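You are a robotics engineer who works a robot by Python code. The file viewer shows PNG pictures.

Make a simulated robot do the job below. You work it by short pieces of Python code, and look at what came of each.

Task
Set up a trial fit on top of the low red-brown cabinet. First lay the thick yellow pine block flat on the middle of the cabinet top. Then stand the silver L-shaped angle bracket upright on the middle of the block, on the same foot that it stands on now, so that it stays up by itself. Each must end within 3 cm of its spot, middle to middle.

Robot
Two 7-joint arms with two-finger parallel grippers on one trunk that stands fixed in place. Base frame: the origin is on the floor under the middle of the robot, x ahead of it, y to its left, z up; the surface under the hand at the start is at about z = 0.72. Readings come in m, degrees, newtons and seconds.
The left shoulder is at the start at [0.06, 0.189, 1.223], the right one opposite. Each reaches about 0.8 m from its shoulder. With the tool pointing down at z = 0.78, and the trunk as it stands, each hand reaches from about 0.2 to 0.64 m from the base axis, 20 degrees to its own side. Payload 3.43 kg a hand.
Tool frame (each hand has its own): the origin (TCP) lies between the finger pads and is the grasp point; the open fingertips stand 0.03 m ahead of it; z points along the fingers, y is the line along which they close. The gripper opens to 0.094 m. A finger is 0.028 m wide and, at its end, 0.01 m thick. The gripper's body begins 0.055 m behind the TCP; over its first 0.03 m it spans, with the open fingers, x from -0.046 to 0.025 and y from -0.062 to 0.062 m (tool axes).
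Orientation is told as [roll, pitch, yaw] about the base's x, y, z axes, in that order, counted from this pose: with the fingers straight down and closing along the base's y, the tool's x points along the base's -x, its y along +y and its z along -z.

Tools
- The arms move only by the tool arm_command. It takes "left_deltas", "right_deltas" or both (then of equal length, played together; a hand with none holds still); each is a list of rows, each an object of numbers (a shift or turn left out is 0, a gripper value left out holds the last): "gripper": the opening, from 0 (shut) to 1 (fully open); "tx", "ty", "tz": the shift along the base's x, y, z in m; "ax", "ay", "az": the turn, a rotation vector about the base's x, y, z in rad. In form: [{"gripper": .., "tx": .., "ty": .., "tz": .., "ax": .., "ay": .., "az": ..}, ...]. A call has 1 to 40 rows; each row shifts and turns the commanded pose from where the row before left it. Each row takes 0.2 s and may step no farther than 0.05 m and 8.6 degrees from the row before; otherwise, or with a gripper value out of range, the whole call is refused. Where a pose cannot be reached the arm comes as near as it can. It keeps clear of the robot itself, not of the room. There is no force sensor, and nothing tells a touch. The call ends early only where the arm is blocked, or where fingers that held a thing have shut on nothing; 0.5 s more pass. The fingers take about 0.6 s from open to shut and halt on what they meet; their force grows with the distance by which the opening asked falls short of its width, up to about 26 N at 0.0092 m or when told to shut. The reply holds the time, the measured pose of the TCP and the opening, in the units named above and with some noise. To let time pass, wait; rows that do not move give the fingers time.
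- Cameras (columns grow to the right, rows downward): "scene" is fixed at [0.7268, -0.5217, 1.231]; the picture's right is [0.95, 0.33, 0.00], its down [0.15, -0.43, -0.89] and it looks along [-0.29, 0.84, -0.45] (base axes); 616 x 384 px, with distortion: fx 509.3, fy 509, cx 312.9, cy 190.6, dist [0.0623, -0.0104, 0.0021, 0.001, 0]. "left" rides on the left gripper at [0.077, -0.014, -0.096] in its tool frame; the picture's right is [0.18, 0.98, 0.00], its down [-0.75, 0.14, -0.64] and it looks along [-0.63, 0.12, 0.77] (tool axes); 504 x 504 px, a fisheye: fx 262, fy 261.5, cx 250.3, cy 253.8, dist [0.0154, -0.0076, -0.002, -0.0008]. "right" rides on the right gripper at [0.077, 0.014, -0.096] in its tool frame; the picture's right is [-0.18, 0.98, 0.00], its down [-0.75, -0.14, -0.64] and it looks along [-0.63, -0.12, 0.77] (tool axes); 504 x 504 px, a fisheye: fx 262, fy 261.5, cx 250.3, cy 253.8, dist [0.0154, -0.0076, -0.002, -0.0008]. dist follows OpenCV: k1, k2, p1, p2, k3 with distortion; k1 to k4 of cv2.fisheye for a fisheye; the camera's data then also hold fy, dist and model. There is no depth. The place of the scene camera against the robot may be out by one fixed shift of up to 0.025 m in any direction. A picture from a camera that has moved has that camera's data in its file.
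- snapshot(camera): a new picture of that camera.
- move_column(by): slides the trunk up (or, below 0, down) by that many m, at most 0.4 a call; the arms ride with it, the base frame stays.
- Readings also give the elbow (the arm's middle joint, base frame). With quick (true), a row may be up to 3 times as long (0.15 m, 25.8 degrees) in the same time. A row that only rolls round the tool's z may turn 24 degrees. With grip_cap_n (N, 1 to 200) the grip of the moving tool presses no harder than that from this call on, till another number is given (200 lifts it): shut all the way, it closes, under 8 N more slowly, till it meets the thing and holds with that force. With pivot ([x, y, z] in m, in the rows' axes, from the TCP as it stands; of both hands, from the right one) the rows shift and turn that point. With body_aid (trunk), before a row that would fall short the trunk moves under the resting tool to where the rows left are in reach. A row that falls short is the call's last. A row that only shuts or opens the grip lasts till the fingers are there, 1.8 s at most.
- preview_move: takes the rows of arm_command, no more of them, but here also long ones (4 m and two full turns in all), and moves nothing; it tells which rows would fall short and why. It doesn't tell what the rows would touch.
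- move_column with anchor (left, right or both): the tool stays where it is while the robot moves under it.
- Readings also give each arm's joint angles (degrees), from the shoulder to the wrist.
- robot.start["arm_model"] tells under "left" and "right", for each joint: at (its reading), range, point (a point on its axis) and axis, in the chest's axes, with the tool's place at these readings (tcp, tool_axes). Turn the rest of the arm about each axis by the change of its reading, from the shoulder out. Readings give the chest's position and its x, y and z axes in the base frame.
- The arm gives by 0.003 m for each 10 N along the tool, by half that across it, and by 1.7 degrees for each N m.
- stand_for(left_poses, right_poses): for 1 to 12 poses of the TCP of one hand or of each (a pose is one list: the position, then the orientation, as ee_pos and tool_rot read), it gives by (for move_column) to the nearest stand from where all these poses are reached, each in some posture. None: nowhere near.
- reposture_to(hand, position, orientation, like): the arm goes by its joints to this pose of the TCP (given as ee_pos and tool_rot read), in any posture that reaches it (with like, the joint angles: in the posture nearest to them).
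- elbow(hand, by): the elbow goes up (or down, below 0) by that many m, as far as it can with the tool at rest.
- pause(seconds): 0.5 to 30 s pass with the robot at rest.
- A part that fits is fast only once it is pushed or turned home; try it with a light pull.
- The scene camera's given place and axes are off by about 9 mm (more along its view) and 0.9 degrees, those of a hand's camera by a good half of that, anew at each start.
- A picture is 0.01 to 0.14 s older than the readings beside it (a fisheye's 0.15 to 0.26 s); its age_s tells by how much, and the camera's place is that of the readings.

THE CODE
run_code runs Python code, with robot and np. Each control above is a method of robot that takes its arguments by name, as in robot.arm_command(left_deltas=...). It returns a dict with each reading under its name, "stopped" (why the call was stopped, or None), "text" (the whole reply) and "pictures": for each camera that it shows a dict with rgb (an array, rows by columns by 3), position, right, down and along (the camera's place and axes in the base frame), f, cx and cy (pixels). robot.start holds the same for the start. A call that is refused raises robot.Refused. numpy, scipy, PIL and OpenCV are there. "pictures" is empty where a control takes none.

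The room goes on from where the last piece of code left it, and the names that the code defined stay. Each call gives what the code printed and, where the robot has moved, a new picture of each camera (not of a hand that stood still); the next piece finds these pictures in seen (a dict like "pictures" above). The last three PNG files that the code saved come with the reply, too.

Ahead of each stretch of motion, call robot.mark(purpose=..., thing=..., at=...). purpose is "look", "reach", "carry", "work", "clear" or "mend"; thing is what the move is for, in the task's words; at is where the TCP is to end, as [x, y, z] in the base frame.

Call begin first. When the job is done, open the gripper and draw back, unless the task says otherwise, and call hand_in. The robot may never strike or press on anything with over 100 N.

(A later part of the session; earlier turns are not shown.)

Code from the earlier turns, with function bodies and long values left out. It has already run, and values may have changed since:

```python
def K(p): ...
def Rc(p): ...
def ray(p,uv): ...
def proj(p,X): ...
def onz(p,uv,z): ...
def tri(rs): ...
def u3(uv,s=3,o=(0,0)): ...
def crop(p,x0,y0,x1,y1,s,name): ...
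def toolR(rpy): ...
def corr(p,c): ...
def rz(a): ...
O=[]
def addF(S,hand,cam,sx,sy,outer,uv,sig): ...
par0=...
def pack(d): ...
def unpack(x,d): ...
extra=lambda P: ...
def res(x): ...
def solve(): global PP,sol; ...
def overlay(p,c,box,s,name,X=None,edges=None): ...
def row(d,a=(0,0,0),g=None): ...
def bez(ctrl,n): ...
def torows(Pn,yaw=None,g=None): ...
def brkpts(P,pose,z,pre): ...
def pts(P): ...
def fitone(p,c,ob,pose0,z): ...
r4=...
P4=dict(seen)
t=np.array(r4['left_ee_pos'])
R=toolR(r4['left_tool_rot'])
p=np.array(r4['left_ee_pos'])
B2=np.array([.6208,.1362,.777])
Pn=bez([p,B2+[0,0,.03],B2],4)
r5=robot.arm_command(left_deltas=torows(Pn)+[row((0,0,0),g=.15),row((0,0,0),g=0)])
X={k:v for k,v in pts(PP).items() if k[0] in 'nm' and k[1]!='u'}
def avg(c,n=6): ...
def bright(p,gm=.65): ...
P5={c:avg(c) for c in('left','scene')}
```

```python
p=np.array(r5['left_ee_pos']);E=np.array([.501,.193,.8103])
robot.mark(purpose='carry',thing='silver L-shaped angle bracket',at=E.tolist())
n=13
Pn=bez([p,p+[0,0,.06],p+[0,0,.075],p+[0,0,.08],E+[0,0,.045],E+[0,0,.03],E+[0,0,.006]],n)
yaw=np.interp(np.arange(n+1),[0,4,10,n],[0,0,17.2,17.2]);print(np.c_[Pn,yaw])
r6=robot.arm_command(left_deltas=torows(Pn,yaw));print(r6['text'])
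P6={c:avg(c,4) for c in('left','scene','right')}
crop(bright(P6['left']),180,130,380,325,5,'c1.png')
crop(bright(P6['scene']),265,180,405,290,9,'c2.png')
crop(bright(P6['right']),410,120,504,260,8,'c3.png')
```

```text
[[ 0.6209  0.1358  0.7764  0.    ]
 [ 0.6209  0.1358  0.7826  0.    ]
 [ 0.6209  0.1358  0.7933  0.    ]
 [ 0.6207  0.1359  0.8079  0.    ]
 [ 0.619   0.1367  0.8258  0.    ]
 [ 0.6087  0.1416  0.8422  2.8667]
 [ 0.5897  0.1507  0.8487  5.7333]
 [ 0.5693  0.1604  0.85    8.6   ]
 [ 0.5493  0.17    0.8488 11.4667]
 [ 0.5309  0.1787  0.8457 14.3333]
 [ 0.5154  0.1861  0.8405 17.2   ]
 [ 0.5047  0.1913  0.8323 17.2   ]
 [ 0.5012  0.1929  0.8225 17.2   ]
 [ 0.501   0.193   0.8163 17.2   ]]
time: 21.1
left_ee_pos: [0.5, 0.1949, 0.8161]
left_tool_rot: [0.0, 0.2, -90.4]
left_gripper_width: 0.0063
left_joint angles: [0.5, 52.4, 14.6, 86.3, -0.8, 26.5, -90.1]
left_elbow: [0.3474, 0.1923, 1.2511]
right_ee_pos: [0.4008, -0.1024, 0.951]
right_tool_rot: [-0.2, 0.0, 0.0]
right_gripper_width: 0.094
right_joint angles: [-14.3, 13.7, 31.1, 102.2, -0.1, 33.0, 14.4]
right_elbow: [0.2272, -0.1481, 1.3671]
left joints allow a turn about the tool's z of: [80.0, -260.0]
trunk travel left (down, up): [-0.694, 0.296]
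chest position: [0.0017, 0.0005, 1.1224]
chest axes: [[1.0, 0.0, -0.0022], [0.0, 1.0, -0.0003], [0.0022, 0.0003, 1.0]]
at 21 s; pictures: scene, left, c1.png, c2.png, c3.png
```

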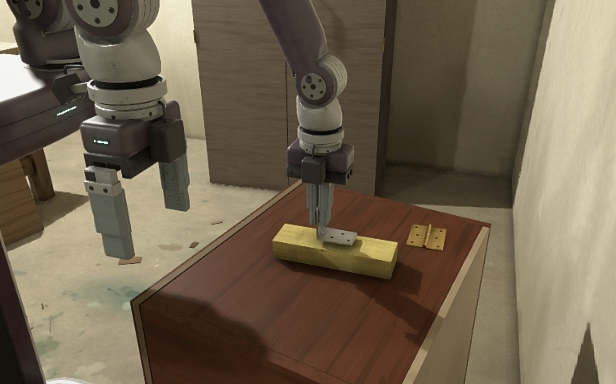

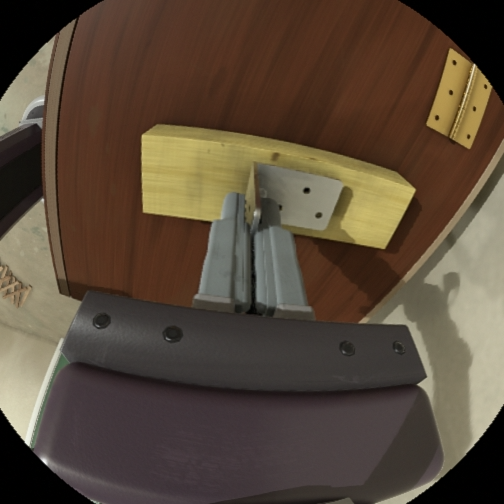

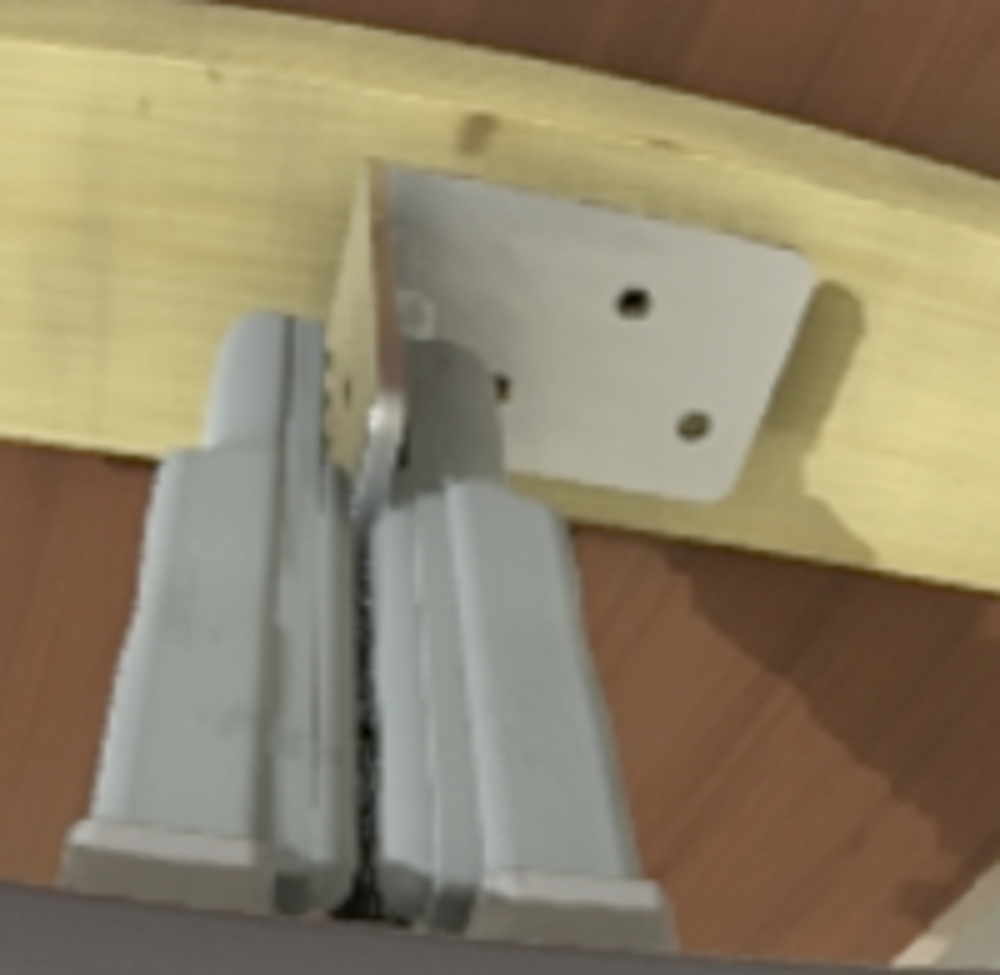

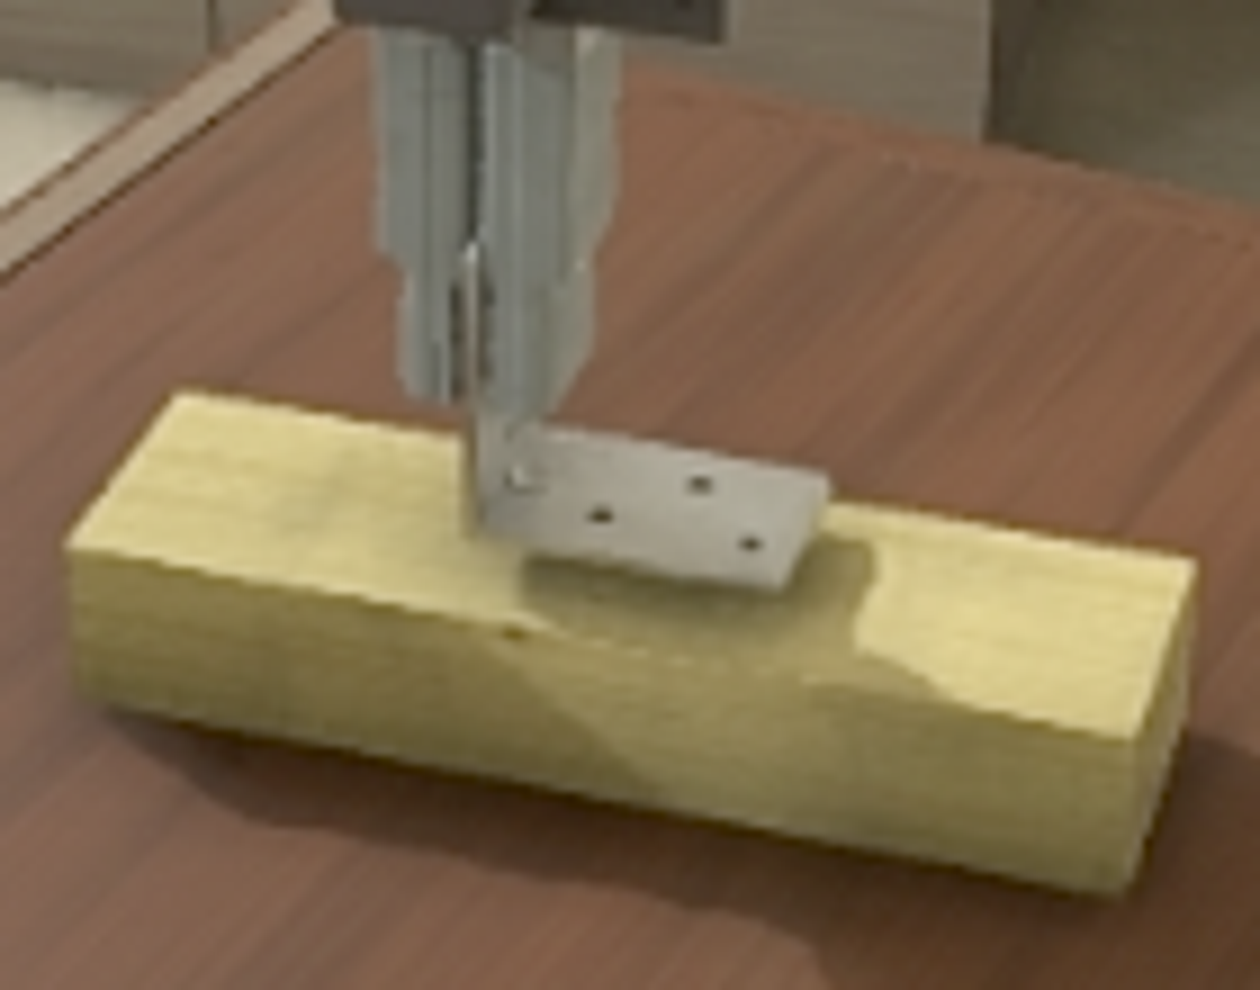

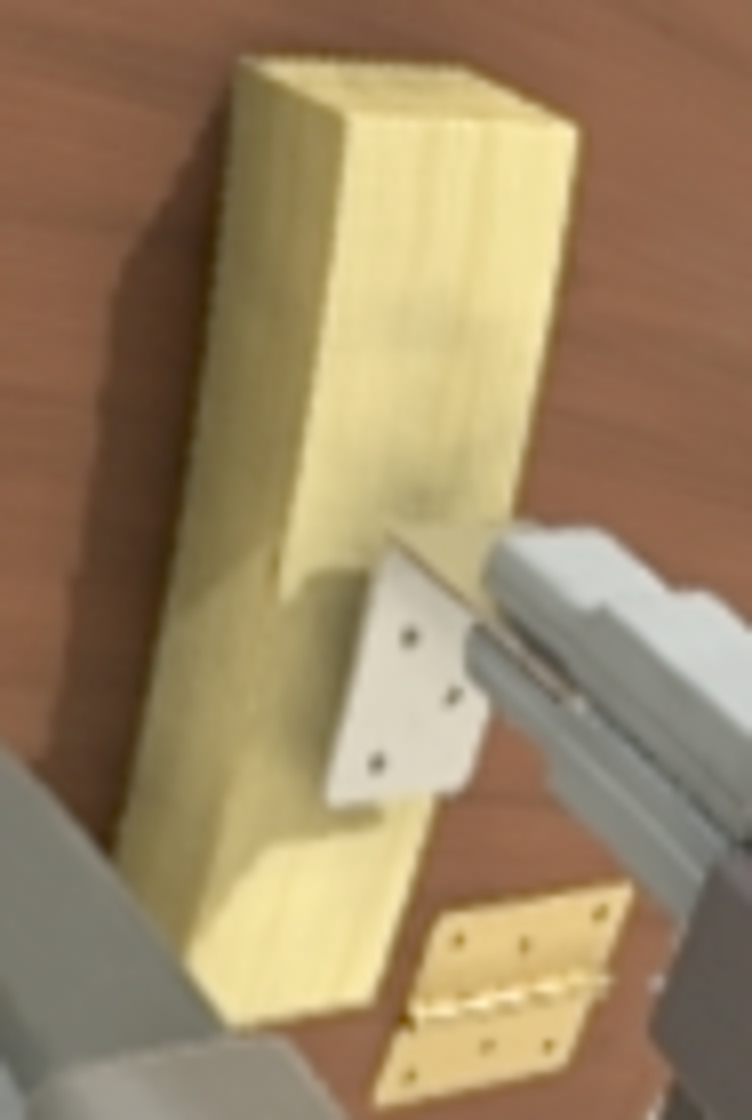

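```python
par0['brk3']=np.array([.499,.198,0,.76])
for n,uv in dict(qo2=(632,301),qo3=(693,426)).items(): O.append((P6['left'],'left',n,u3(uv,5,(180,130)),1.))
for n,uv in dict(n1=(142.5,212),n2=(141.5,134),n3=(415,189),n4=(386,249)).items(): O.append((P6['left'],'left',n,np.array(uv,float),1.2))
for n,uv in dict(qo1=(600,515),qo2=(700,484),qo3=(750,543)).items(): O.append((P6['scene'],'scene',n,u3(uv,9,(265,180)),.4))
for n,uv in dict(n1=(66,544),n2=(180,390),n3=(1199,558),n4=(1135,737),n4l=(1123,896)).items(): O.append((P6['scene'],'scene',n,u3(uv,9,(265,180)),.5))
for n,uv in dict(qo1=(409,637),qo2=(453,696),qo3=(377,764),n1=(347,117),n2=(580,124),n3=(375,1003)).items(): O.append((P6['right'],'right',n,u3(uv,8,(410,120)),.8))
solve();print('gap',PP['brk3'][3]-PP['cab'][2]-PP['blk'][5])
```

```text
scene [-0.0011  0.0134  0.0367  0.0114  0.0102  0.0078] +- [0.0018 0.0015 0.0017 0.0016 0.0021 0.0015]
left [ 0.     -0.0009  0.0009 -0.0019  0.0066  0.0054] +- [0.0006 0.0008 0.0009 0.0015 0.0017 0.002 ]
right [ 0.0016  0.0047  0.0083 -0.0041 -0.0035  0.0071] +- [0.0007 0.0009 0.0011 0.0019 0.0023 0.0017]
cab [ 0.5199  0.197   0.7206 -0.1897  0.4137  0.4914  0.017 ] +- [0.0006 0.0006 0.0012 0.0022 0.0012 0.0011 0.0007]
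blk [0.4309 0.2652 0.0021 0.1981 0.0593 0.0338] +- [0.0004 0.0005 0.0037 0.0005 0.0004 0.0004]
hin [0.6627 0.3112 0.0143 0.0625 0.0772] +- [0.0008 0.0009 0.0096 0.0009 0.0011]
brk [ 0.5741  0.0592  0.0044  0.0598  0.0396  0.0594  0.0508 -0.0082] +- [0.0006 0.0005 0.0091 0.0006 0.0005 0.0005 0.0005 0.0004]
fin [0.014  0.0298] +- [0.0003 0.001 ]
blk2 [ 0.524   0.1957 -0.0016] +- [0.0005 0.0005 0.0035]
brk2 [ 0.619   0.1401 -0.3042] +- [0.0006 0.0006 0.0096]
holes [0.0228 0.0369 0.008 ] +- [0.0006 0.0005 0.0005]
brk3 [ 0.4972  0.199  -0.005   0.7615] +- [0.0006 0.0017 0.0366 0.0012]
rms 0.8266945734049308
45 scene kb1 [-2.3429  0.7794]
85 right kt1 [-0.2255  2.4101]
97 scene mb1 [-2.2992 -0.3264]
121 left n3 [ 2.1588 -0.1613]
132 right qo2 [-2.0026 -1.5739]
139 right [ 0.4128 -0.021   1.0483] [-2.1649 -0.735 ]
143 left [0.3487 0.3397 1.0215] [-2.3779  1.0128]
148 scene [ 0.4128 -0.021   1.0483] [-2.0486  0.494 ]
149 scene [ 0.4128 -0.021   1.0483] [-2.9155  0.7743]
154 right [0.4315 0.262  0.7628] [4.354  2.3366]
155 right [0.4315 0.262  0.7628] [2.5361 0.6611]
gap 0.007175931029852922
at 21 s; pictures: none, as the robot has not moved
```

```python
r7=robot.arm_command(left_deltas=[row((.001,-.0025,-.004)),row((0,0,-.003))]);print(r7['stopped'],r7['left_ee_pos'],r7['left_tool_rot'],r7['left_gripper_width'])
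P7={c:avg(c,3) for c in('left','scene')}
crop(bright(P7['left']),180,130,380,325,5,'c1.png')
crop(bright(P7['scene']),265,180,405,290,9,'c2.png')
```

```text
None [0.5024, 0.1916, 0.8097] [0.0, 0.2, -90.4] 0.0063
at 22 s; pictures: scene, left, c1.png, c2.png
```

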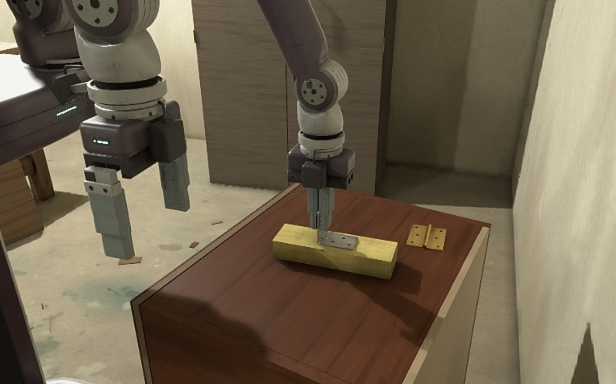

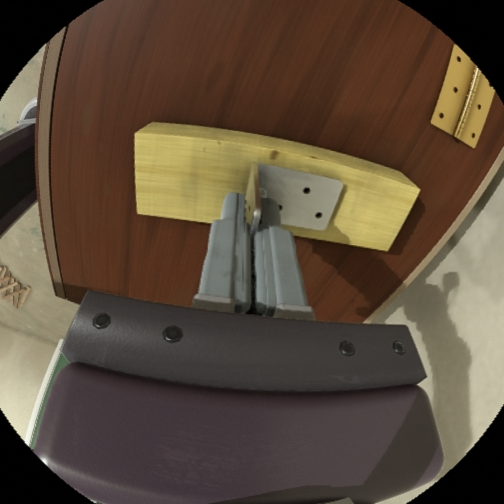

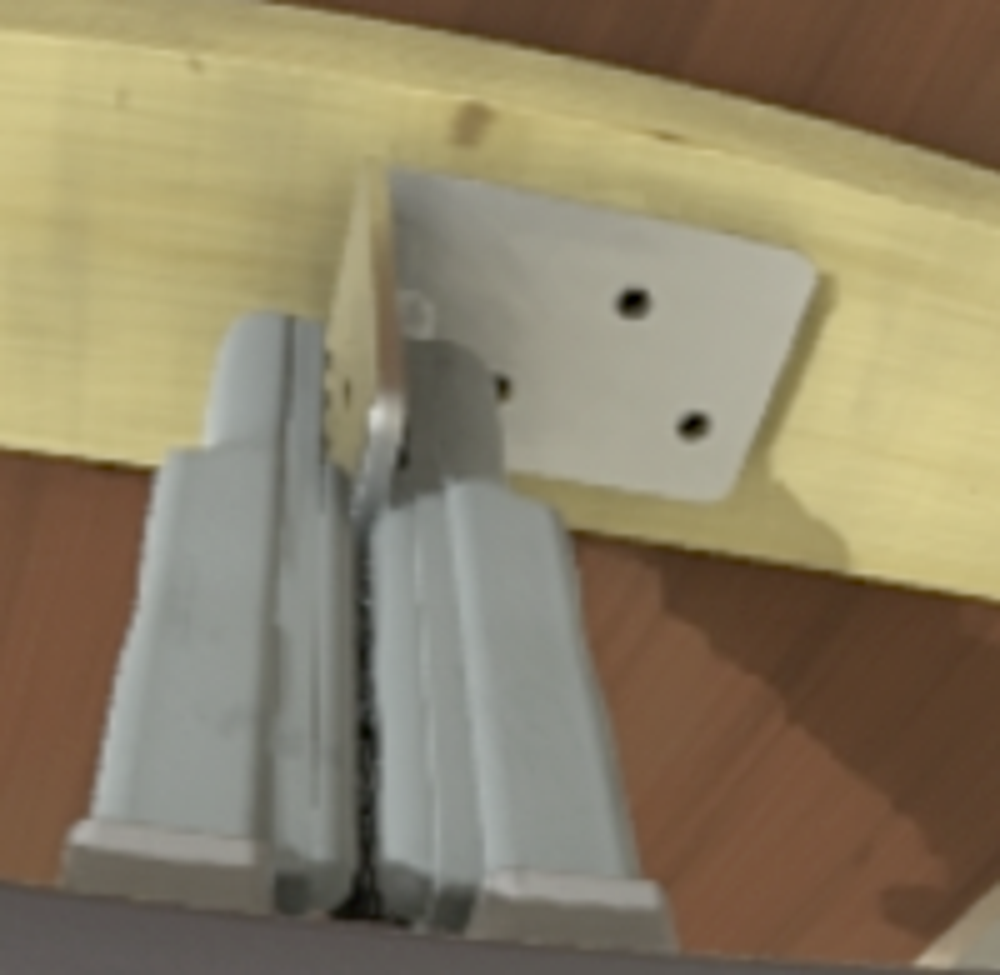

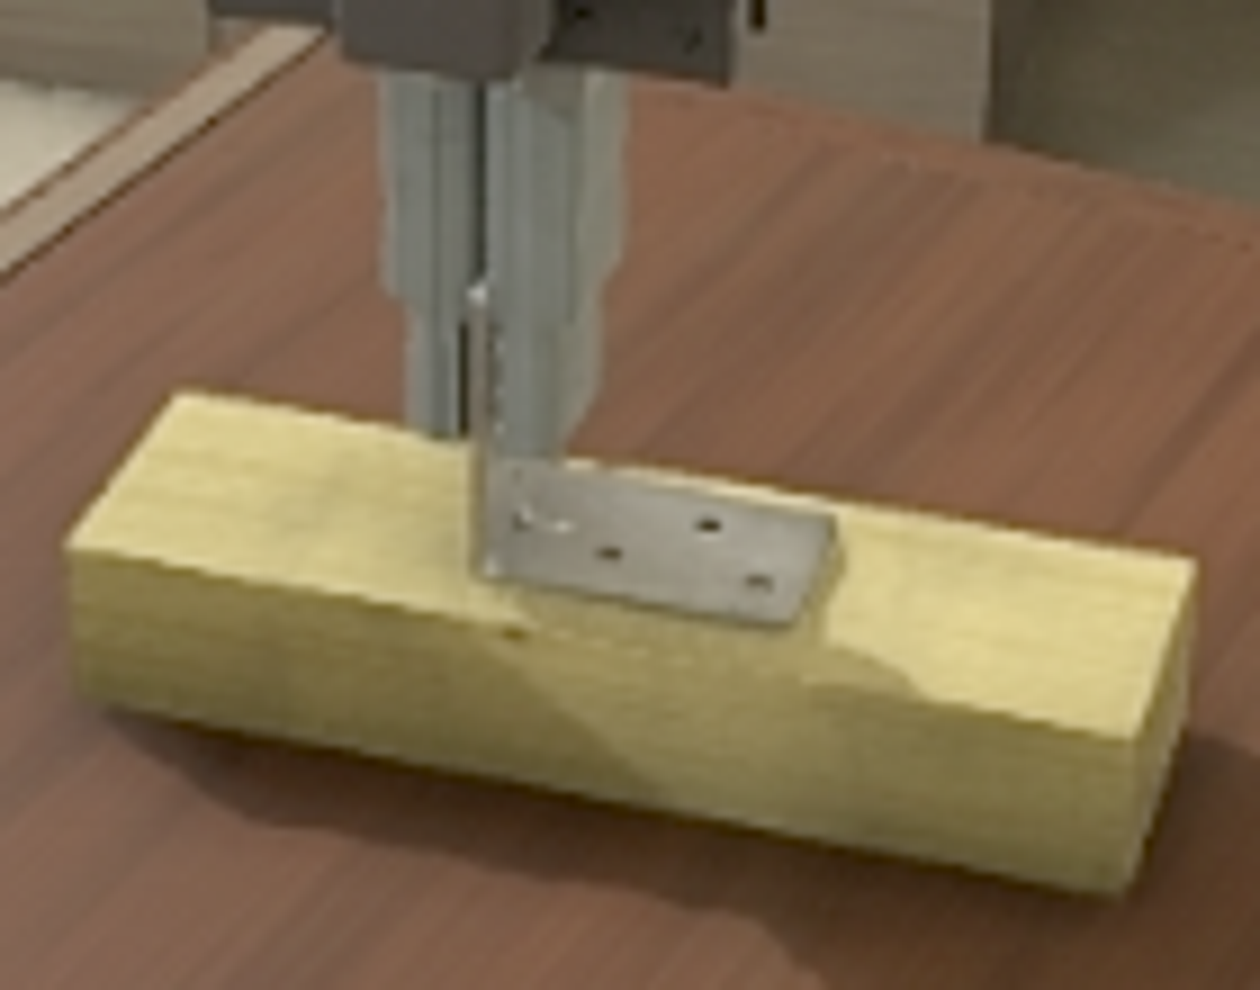

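```python
p=np.array(r7['left_ee_pos']);Z=np.array([.45,.215,.95])
robot.mark(purpose='clear',thing='silver L-shaped angle bracket',at=Z.tolist())
Pn=bez([p,p+[0,0,.07],p+[0,0,.11],Z],7)
r8=robot.arm_command(left_deltas=[row((0,0,-.0007),g=.15),row((0,0,0),g=.5)]+torows(Pn,None,np.interp(np.arange(8),[0,4,7],[.5,1,1])));print(r8['text'])
P8={c:avg(c,4) for c in('left','scene','right')}
crop(bright(P8['left']),180,60,420,240,5,'c1.png')
crop(bright(P8['scene']),265,180,405,290,9,'c2.png')
crop(bright(P8['right']),410,120,504,260,8,'c3.png')
```

```text
time: 24.4
left_ee_pos: [0.4495, 0.2159, 0.9493]
left_tool_rot: [0.0, 0.1, -90.4]
left_gripper_width: 0.094
left_joint angles: [3.8, 28.0, 13.7, 103.6, -0.4, 34.5, -93.8]
left_elbow: [0.2662, 0.2025, 1.3573]
right_ee_pos: [0.4007, -0.1024, 0.951]
right_tool_rot: [-0.2, 0.0, 0.0]
right_gripper_width: 0.094
right_joint angles: [-14.3, 13.8, 31.0, 102.1, -0.1, 33.1, 14.3]
right_elbow: [0.2272, -0.1481, 1.3671]
left joints allow a turn about the tool's z of: [80.0, -260.0]
trunk travel left (down, up): [-0.694, 0.296]
chest position: [0.0019, 0.0009, 1.1223]
chest axes: [[1.0, 0.0, -0.0016], [0.0, 1.0, -0.0003], [0.0016, 0.0003, 1.0]]
at 24 s; pictures: scene, left, c1.png, c2.png, c3.png
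```

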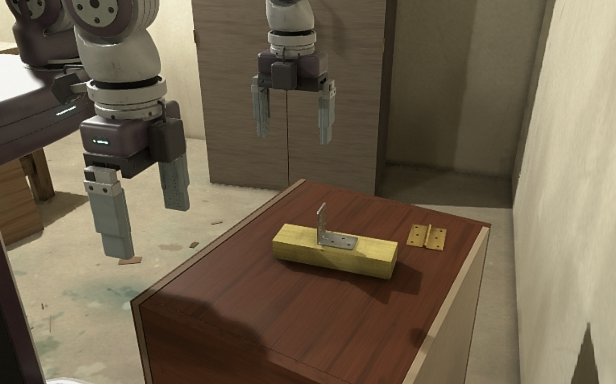

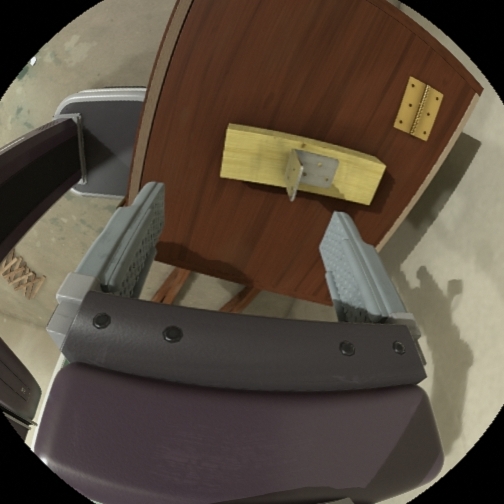

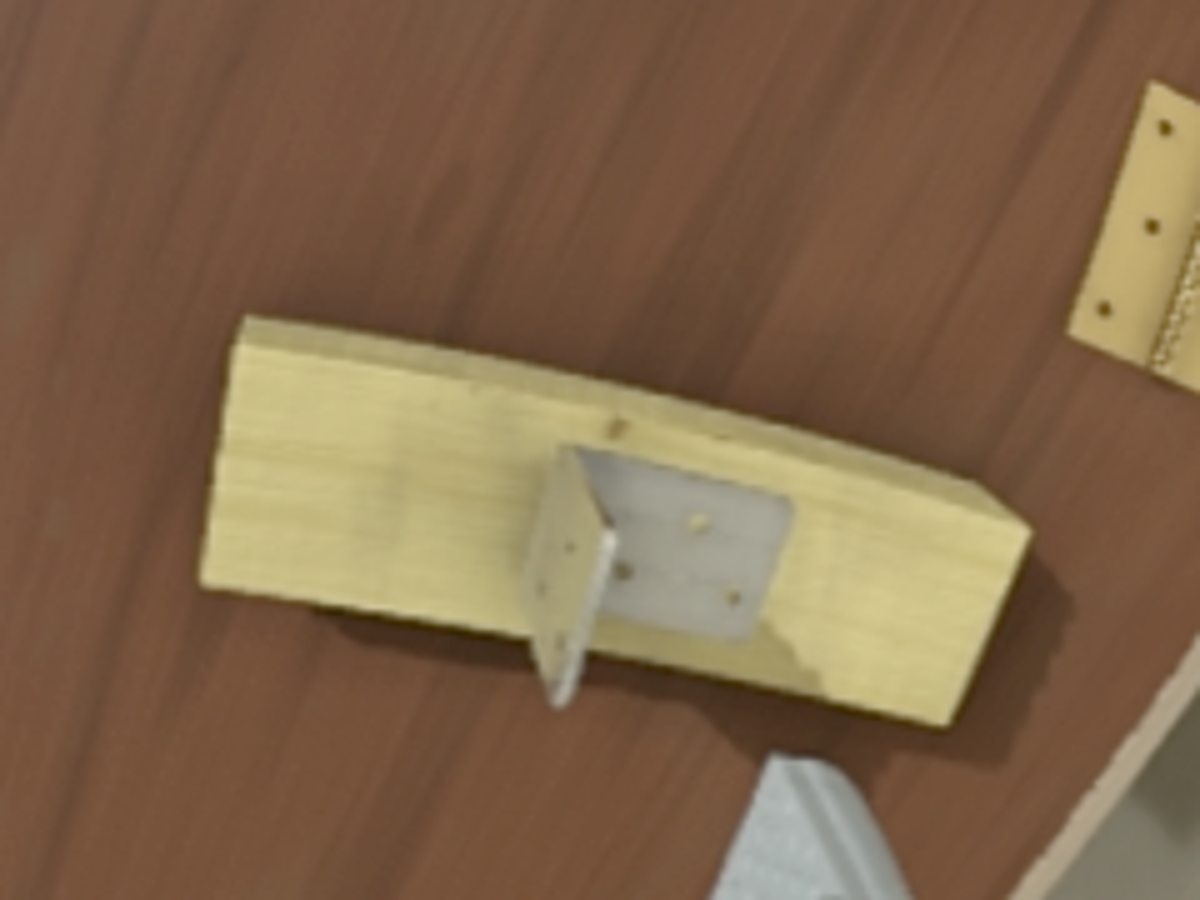

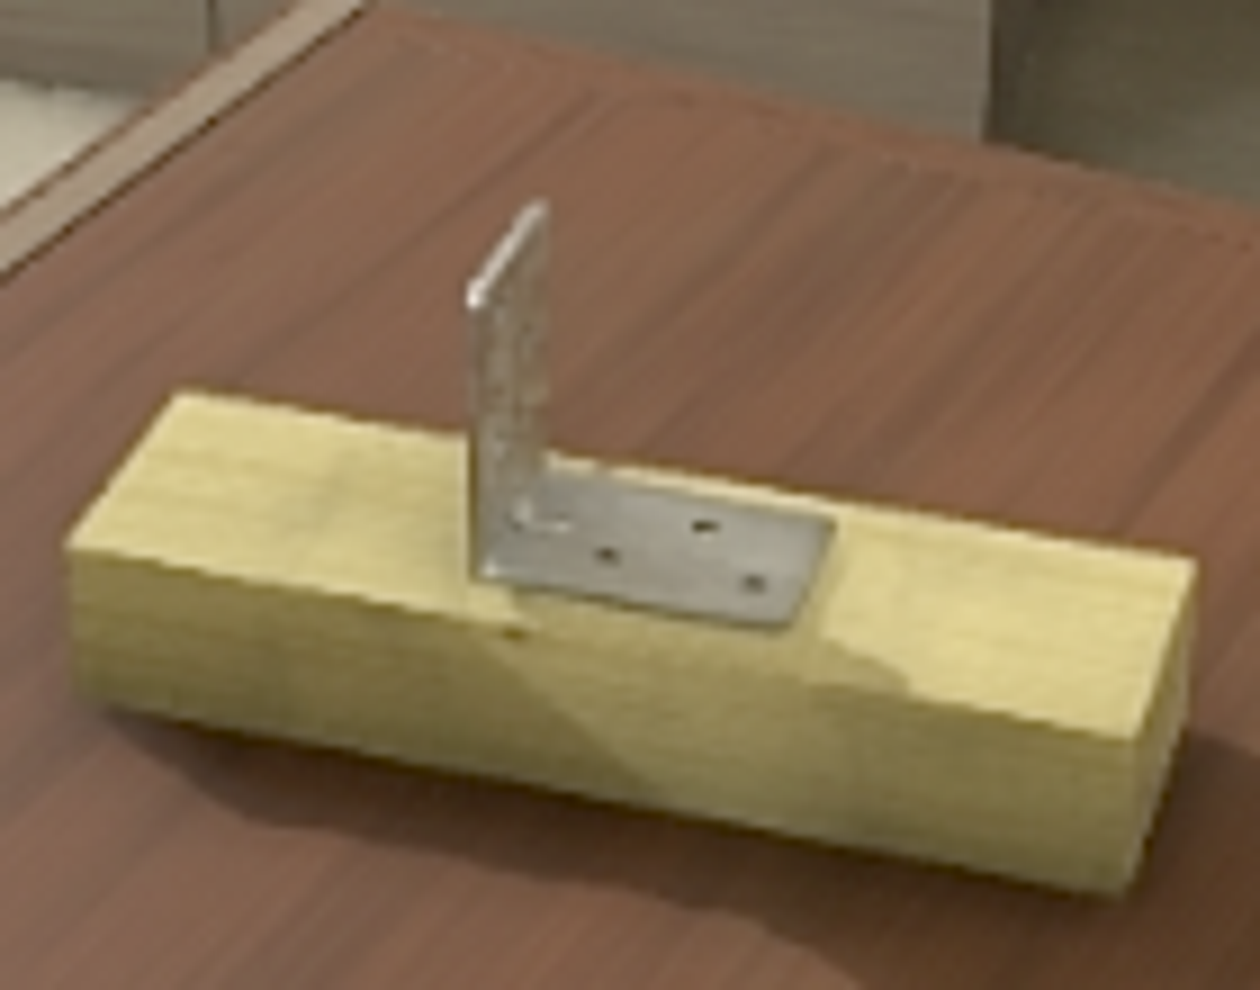

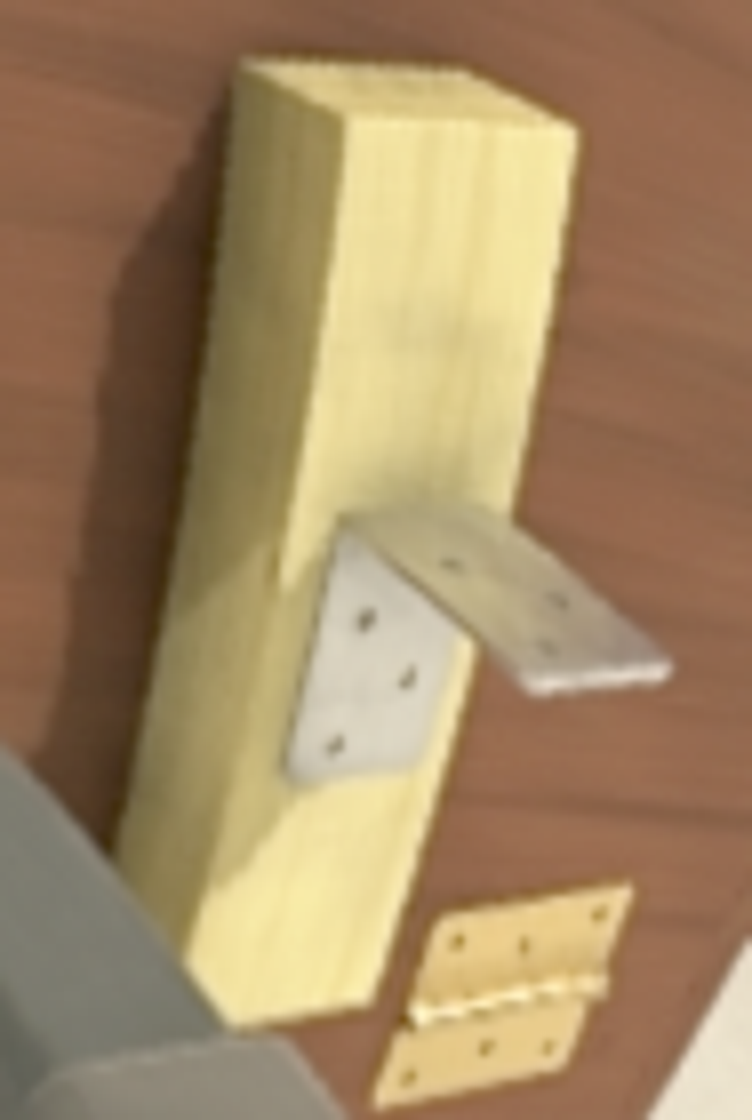

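```python
zt=PP['cab'][2]+PP['blk'][5];q=corr(P8['left'],PP['left'])
bc=np.mean([onz(q,u3(uv,5,(180,60)),zt) for uv in[(200,585),(238,343),(1033,532),(946,727)]],0)
v,_,e=fitone(P8['left'],'left',[(n,u3(uv,5,(180,60))) for n,uv in dict(mo1=(624,572),mo2=(699,523),mo3=(733,597),mb2=(565,442)).items()],[.5,.196,0],zt)
mid=np.r_[v[:2],zt]+rz(v[2])@[.03,0,0]
print('block',bc,'off cabinet middle',np.linalg.norm(bc[:2]-PP['cab'][:2]));print('bracket',mid,'off block middle',np.linalg.norm(mid[:2]-bc[:2]),e)
```

```text
block [0.5246 0.1948 0.7543] off cabinet middle 0.005205790547829787
bracket [0.5302 0.1959 0.7543] off block middle 0.005672191173092203 0.5586719401927098
at 24 s; pictures: none, as the robot has not moved
```

Request:
hand_in()

```text
Handed in.
```

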